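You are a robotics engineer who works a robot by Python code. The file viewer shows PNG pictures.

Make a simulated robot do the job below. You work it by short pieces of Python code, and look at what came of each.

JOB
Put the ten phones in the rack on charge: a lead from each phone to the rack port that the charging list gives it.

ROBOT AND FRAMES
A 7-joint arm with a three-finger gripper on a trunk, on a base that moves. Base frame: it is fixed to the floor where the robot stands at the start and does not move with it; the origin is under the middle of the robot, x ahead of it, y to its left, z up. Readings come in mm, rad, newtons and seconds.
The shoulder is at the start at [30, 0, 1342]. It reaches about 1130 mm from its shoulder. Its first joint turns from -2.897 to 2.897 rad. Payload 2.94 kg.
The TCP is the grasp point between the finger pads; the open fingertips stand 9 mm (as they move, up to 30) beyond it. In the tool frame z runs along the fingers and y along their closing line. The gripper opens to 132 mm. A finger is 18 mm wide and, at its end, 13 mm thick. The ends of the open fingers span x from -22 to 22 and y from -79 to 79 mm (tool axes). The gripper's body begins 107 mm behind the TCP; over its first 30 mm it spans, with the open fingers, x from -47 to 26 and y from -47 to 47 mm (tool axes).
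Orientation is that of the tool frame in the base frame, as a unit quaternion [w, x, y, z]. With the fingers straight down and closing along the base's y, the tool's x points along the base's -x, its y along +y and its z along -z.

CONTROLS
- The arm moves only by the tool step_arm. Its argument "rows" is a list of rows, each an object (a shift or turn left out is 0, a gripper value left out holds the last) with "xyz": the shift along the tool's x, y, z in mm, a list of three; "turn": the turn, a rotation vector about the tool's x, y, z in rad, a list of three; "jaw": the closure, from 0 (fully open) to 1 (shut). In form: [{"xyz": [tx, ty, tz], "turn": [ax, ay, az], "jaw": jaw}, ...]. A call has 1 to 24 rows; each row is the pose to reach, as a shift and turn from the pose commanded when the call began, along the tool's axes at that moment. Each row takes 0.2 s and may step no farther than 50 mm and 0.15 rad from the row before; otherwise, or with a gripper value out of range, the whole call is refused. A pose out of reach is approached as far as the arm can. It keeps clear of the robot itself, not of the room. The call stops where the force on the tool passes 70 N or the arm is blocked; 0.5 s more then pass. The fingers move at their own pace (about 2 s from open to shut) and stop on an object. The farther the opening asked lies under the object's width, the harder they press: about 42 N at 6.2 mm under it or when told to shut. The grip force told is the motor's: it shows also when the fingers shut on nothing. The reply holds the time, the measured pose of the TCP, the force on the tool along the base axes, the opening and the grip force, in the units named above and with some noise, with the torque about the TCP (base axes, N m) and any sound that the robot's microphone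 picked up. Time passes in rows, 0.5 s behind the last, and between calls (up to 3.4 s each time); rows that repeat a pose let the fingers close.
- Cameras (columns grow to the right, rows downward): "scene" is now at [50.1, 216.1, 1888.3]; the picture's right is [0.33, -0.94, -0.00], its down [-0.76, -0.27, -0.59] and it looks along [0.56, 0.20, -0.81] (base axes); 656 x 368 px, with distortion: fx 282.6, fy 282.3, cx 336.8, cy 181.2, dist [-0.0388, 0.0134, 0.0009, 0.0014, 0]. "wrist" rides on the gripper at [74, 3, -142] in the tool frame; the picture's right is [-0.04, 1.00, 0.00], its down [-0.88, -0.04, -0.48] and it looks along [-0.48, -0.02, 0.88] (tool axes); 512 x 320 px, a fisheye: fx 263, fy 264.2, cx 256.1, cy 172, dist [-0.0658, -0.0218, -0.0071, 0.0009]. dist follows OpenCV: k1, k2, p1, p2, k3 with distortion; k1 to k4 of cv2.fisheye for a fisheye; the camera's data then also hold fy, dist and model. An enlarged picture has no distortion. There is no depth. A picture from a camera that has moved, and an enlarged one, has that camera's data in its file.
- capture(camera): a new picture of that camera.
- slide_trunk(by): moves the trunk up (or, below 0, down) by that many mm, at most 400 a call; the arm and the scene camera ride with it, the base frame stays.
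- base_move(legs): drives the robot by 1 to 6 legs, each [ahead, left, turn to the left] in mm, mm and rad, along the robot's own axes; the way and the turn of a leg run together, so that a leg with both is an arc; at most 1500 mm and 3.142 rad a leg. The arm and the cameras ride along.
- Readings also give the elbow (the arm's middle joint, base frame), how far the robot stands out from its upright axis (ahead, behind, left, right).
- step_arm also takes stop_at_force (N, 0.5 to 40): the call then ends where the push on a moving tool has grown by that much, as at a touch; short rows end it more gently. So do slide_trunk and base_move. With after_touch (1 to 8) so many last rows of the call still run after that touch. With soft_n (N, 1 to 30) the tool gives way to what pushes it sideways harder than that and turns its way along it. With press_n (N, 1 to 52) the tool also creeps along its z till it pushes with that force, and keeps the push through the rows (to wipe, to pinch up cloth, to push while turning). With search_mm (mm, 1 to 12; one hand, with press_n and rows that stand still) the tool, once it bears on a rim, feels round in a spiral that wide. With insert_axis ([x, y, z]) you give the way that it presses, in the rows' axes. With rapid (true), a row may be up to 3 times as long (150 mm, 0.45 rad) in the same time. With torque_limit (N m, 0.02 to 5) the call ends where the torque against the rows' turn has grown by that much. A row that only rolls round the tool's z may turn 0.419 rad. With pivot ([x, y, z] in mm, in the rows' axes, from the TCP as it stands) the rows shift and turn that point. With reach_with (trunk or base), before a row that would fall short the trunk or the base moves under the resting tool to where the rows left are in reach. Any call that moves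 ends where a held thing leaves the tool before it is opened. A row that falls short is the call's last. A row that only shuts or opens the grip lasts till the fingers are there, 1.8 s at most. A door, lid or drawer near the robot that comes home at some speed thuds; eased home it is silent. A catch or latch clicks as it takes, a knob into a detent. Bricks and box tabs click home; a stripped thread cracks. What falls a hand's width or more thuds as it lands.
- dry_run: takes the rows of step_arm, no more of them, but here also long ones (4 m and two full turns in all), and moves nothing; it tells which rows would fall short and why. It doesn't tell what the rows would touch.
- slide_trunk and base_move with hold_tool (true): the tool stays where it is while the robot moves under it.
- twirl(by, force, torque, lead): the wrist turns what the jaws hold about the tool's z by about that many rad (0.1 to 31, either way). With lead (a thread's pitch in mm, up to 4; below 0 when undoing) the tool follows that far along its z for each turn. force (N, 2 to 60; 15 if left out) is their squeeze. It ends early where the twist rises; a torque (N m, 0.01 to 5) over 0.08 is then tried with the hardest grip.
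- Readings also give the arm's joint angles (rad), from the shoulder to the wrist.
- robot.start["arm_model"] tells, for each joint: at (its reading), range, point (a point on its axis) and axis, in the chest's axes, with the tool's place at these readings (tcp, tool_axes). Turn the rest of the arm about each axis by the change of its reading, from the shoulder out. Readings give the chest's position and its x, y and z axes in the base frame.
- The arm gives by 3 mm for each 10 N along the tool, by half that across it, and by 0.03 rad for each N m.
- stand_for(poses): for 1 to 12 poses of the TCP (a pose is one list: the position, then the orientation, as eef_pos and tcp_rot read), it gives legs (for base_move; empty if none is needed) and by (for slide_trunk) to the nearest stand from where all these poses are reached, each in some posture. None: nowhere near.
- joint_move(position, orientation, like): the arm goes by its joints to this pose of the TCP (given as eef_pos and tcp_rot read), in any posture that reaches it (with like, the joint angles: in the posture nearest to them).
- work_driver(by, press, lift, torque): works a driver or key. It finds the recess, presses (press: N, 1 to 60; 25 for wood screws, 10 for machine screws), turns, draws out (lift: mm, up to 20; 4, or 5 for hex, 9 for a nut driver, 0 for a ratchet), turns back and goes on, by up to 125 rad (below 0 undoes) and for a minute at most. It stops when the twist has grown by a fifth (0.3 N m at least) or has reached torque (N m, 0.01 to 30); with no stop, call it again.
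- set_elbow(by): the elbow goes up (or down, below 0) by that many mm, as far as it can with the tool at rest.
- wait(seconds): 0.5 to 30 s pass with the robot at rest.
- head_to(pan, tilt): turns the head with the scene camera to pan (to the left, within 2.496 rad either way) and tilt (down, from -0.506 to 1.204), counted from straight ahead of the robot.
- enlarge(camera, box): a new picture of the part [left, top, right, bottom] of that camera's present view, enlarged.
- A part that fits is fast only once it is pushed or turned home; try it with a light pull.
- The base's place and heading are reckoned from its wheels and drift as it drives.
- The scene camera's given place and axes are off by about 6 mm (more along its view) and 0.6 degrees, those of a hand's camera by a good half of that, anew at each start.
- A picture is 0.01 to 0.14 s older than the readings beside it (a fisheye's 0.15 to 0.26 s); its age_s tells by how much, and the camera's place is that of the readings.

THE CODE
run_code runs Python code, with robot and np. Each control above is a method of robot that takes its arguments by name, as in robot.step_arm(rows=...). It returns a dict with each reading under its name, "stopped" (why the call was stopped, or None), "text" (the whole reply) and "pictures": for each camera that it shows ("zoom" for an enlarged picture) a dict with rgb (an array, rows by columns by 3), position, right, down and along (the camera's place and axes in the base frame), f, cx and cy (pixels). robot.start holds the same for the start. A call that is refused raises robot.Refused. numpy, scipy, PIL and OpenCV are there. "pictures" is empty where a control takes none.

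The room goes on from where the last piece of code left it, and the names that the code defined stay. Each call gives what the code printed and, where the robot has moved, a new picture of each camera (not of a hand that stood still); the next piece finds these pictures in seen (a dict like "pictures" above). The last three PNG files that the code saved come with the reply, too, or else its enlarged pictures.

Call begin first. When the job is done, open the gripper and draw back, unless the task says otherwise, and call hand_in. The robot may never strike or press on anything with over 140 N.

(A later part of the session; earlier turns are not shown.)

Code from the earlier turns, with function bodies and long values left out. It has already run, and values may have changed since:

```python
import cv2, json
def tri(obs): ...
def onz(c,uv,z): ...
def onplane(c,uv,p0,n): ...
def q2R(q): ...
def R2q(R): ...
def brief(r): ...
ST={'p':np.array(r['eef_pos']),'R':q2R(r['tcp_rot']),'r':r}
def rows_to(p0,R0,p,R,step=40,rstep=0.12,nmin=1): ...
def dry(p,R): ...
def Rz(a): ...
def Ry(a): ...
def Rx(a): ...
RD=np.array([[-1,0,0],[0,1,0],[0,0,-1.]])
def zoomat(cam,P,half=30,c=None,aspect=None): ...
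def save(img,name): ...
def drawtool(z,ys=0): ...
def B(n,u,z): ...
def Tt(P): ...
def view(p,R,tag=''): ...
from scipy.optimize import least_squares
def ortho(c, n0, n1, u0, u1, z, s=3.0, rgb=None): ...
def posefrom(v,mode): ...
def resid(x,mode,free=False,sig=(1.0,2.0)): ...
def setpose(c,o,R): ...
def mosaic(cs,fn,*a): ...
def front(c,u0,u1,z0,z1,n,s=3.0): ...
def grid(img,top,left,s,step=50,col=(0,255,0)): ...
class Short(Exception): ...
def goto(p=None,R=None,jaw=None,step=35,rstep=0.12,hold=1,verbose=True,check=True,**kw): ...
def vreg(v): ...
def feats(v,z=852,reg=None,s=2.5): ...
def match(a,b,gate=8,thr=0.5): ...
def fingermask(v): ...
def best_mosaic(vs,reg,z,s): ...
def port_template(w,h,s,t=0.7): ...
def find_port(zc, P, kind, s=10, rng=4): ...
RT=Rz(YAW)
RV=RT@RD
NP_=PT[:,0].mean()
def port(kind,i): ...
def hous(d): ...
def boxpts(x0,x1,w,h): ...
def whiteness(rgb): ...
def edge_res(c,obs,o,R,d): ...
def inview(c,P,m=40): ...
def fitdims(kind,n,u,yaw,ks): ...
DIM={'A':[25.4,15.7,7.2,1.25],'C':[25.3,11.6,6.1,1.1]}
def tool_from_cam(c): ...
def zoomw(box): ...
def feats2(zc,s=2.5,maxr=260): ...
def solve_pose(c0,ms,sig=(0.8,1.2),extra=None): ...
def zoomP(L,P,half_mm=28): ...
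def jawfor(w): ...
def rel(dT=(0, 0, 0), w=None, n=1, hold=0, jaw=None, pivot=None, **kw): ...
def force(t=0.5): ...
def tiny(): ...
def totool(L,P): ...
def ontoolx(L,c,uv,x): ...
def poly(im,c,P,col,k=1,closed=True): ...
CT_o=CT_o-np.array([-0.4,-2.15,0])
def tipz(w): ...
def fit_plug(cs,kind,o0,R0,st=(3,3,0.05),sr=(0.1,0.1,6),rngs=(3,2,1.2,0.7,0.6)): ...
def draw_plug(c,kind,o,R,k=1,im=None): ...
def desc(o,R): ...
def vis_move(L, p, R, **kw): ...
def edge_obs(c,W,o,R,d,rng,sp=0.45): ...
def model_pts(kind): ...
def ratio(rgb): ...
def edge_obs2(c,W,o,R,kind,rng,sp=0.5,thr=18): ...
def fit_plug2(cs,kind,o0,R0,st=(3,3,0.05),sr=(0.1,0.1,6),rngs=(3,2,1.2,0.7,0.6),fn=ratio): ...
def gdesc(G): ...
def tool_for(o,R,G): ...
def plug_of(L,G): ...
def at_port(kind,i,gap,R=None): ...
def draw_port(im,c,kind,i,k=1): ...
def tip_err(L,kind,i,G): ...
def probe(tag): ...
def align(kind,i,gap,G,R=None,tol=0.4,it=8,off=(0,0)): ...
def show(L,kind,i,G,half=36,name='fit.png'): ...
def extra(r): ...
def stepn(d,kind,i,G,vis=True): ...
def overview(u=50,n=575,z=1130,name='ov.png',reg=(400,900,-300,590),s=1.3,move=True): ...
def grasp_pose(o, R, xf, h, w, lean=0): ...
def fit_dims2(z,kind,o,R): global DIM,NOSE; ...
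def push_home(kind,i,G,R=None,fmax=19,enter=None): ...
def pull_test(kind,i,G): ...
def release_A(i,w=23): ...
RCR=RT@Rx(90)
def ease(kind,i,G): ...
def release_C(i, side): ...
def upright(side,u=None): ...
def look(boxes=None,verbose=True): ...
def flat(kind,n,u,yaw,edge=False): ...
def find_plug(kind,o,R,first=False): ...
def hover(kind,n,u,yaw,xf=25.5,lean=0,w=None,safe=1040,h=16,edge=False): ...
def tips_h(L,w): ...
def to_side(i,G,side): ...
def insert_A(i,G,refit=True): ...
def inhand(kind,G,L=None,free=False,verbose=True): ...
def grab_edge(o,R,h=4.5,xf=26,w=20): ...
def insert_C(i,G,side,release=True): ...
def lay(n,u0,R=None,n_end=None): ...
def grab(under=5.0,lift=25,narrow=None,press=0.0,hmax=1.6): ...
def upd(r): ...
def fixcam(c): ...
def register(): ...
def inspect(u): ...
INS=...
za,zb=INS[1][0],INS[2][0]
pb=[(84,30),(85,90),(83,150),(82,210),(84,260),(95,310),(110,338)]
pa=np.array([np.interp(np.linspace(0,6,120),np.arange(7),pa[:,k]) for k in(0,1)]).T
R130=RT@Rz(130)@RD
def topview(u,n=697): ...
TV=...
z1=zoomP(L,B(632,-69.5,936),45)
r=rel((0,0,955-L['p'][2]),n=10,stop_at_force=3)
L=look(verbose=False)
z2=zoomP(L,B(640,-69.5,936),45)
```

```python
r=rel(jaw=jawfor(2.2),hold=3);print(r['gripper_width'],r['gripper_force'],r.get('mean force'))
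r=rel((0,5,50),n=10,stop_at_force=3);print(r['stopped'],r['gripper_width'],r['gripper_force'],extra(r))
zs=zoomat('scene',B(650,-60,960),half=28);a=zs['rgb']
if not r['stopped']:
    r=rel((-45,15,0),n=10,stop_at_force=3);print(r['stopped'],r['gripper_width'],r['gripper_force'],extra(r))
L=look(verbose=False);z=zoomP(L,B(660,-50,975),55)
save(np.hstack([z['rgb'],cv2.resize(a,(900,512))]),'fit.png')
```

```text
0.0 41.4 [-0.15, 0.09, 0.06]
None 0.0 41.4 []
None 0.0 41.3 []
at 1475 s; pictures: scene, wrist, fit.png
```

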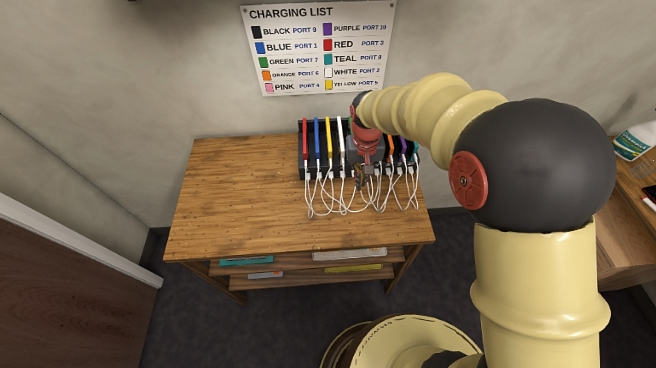

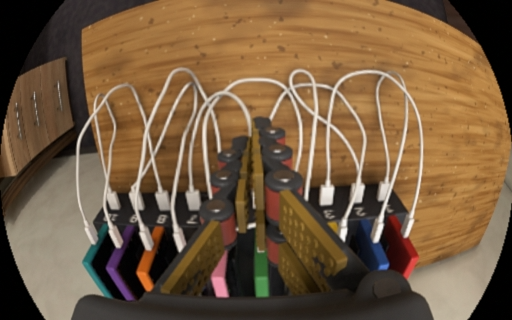

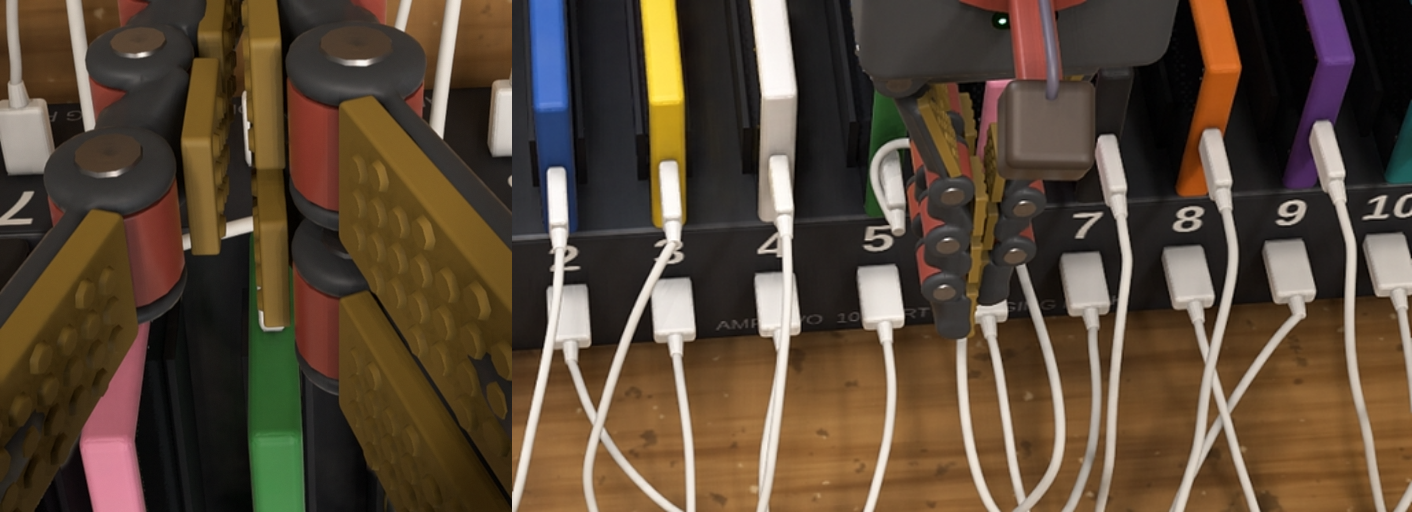

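```python
zs=zoomat('scene',B(640,-55,960),half=28);save(zs['rgb'],'fit.png');print(Tt(ST['p']),force())
```

```text
[ 585.424  -47.498 1003.8  ] [-0.309  0.126 -0.29 ]
at 1475 s; pictures: scene, wrist, fit.png
```

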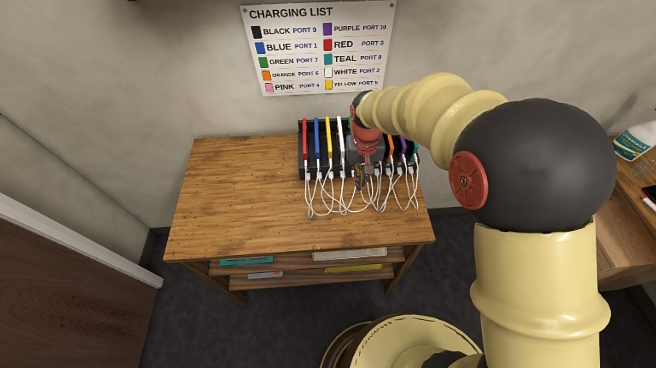

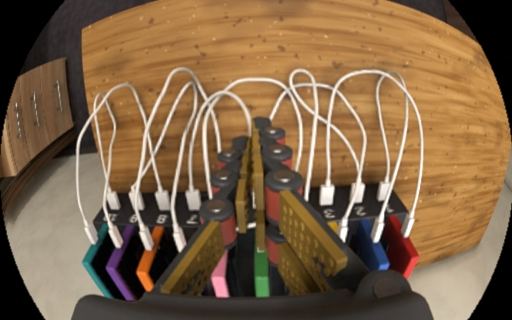

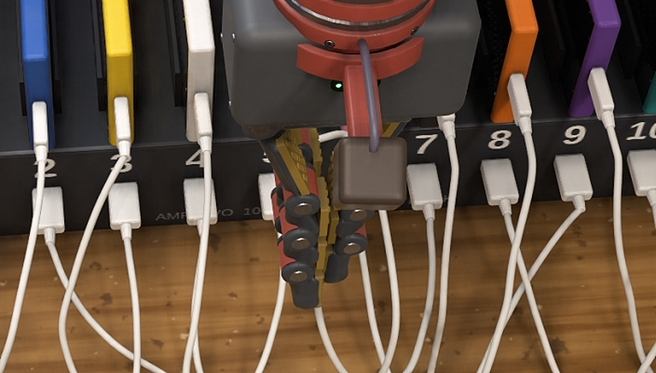

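```python
r=rel((-25,0,-15),n=8,stop_at_force=3);print(r['stopped'],r['gripper_width'])
r=rel((0,-8,-22),n=6,stop_at_force=3);print(r['stopped'],r['gripper_width'])
r=rel(jaw=jawfor(16),hold=3)
r=rel((0,0,100),n=8,hold=1)
z,im,L=inspect(-55)
z2=zoomw((130,30,380,280))
save(np.hstack([im,z2['rgb']]),'fit.png')
```

```text
None 0.0
None 0.0
at 1485 s; pictures: scene, wrist, fit.png
```

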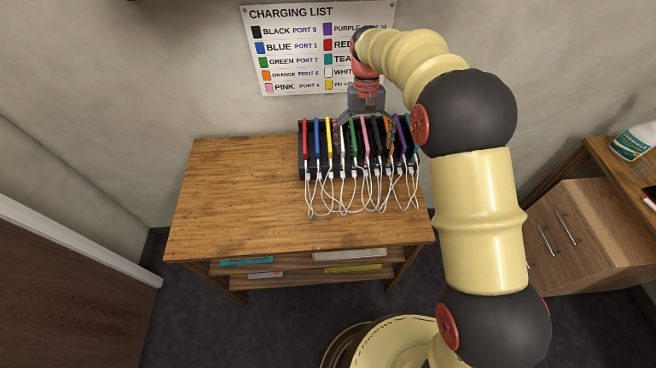

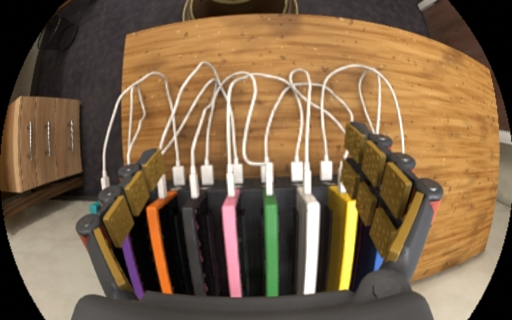

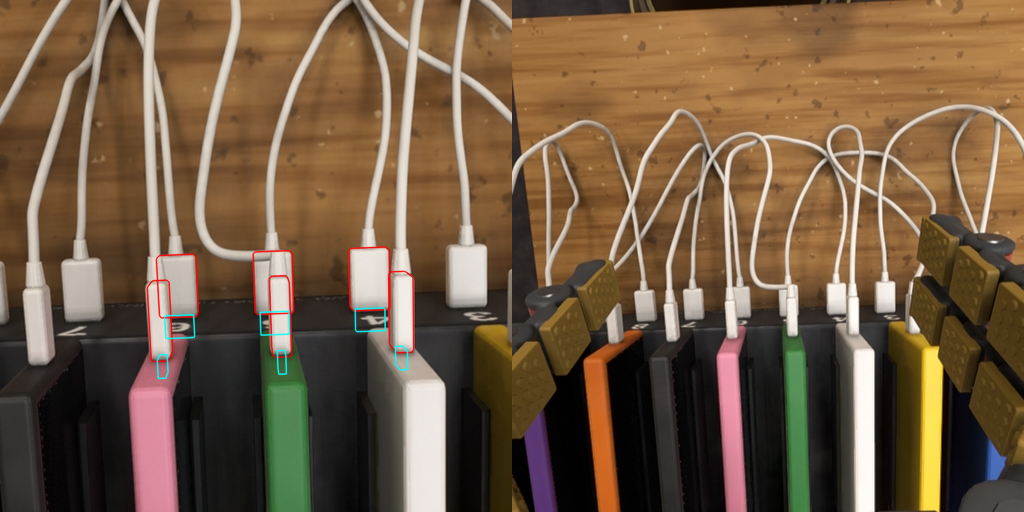

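```python
goto(B(620,-40,1075),RT@Rz(60)@RD,verbose=False)
tv=topview(-67)+topview(13)
goto(B(600,-100,1085),RT@Rz(40)@RD,verbose=False)
goto(B(470,-330,1130),RV,jaw=0.0,hold=3,verbose=False)
r=upd(robot.head_to(pan=0.15,tilt=0.9));robot.wait(seconds=3)
a=zoomat('scene',B(640,-67,920),half=46)['rgb']
b=zoomat('scene',B(935,70,1180),half=55)['rgb']
save(np.vstack([cv2.resize(a,None,fx=1.6,fy=1.6,interpolation=cv2.INTER_CUBIC),cv2.resize(b,(int(round(a.shape[1]*1.6)),560))]),'final.png')
save(np.hstack([im for _,im in tv]),'top.png');brief(upd(robot.wait(seconds=0.5)))
```

```text
[ 694.97   -68.352 1195.573] 68
[ 695.942    9.067 1194.592] 100
t 1502.3 p [ 532.5 -209.4 1129.7] q [-0.002 -0.121  0.993  0.002] F [0.8, -0.4, 0.1] T [0.03, 0.01, 0.02] w 131.6 gf 0.0 stop None
at 1502 s; pictures: scene, wrist, final.png, top.png
```

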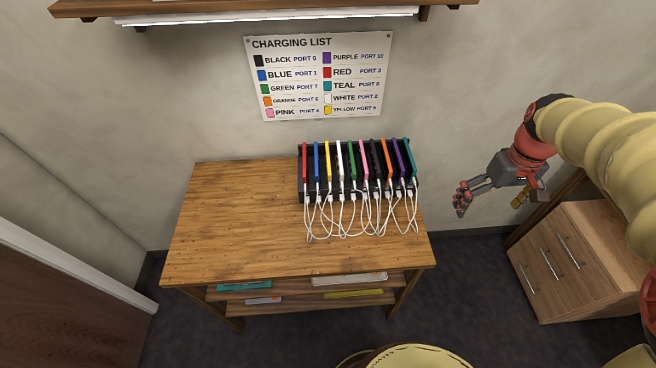

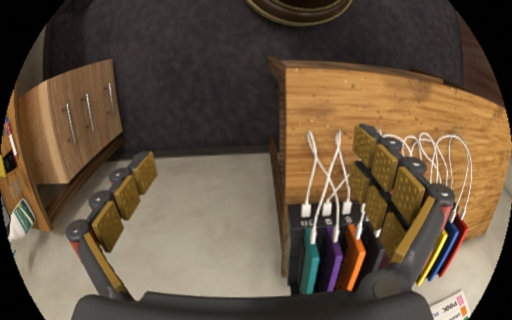

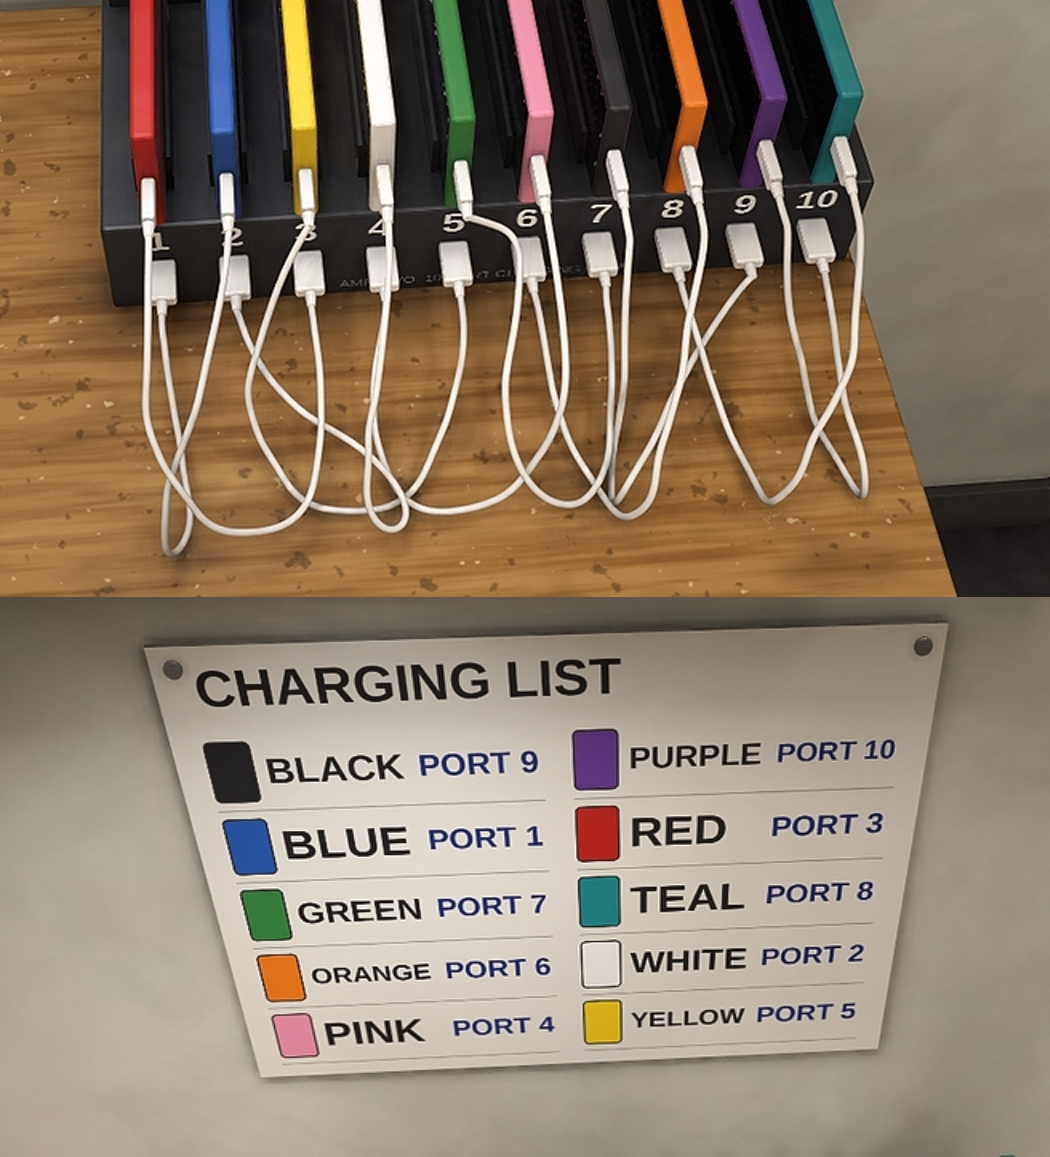

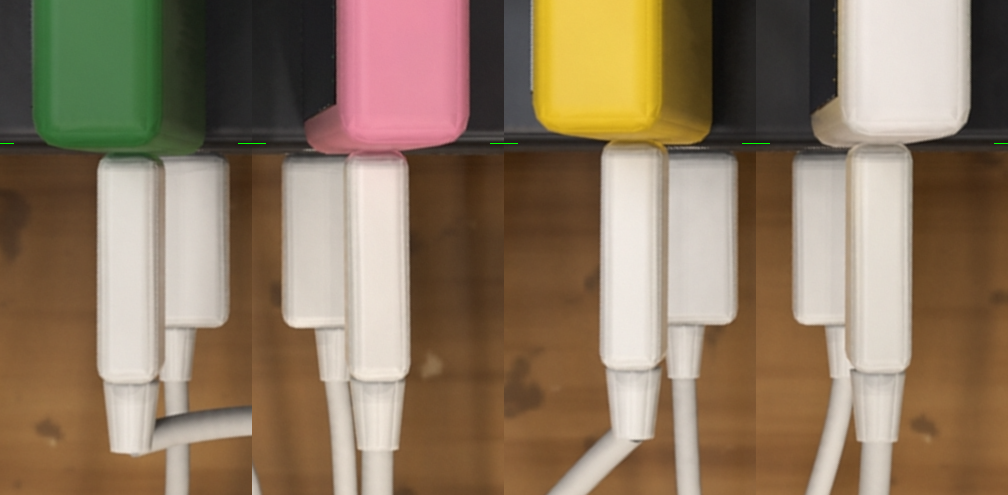

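```python
r = robot.capture(camera="scene")
print(r["text"][:900])
from PIL import Image
im = Image.fromarray(r["pictures"]["scene"]["rgb"])
im.resize((1312,736), Image.LANCZOS).save("final_scene.png")
```

```text
taken
at 1502 s; pictures: final_scene.png
```

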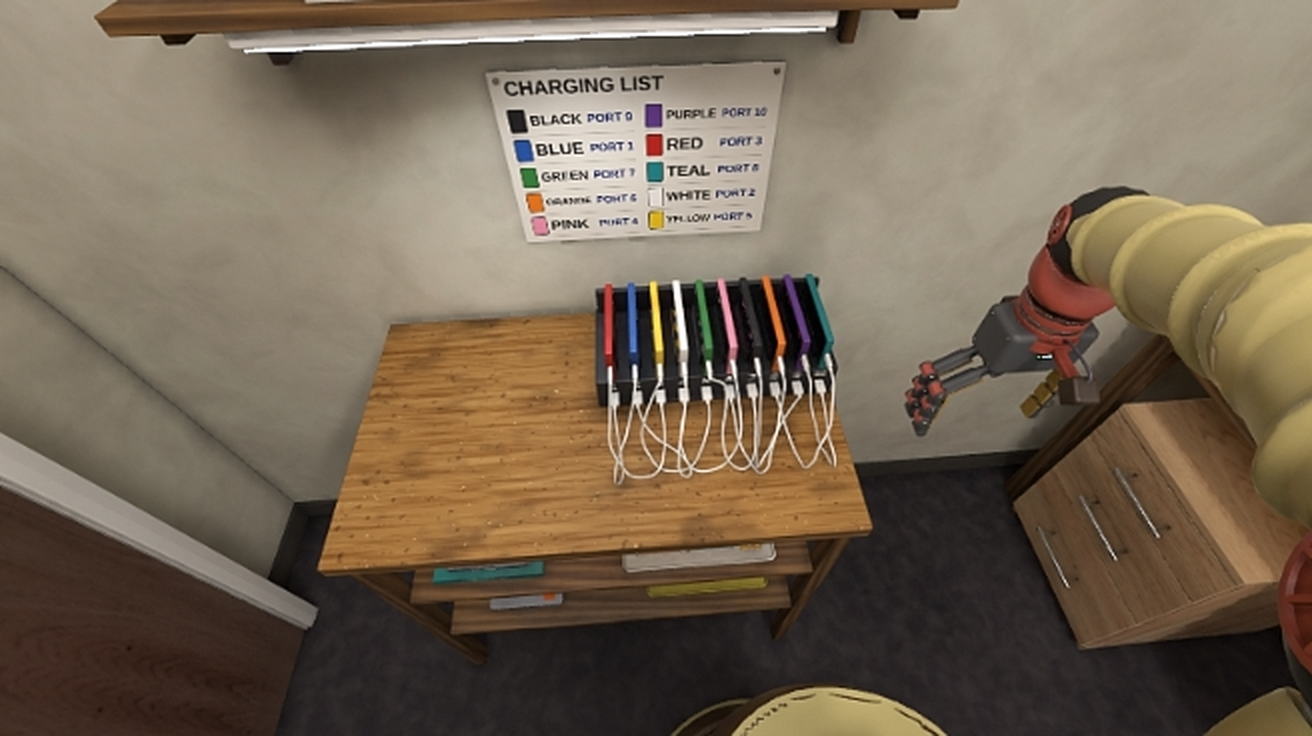

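Request:
hand_in()

```text
Handed in.
```

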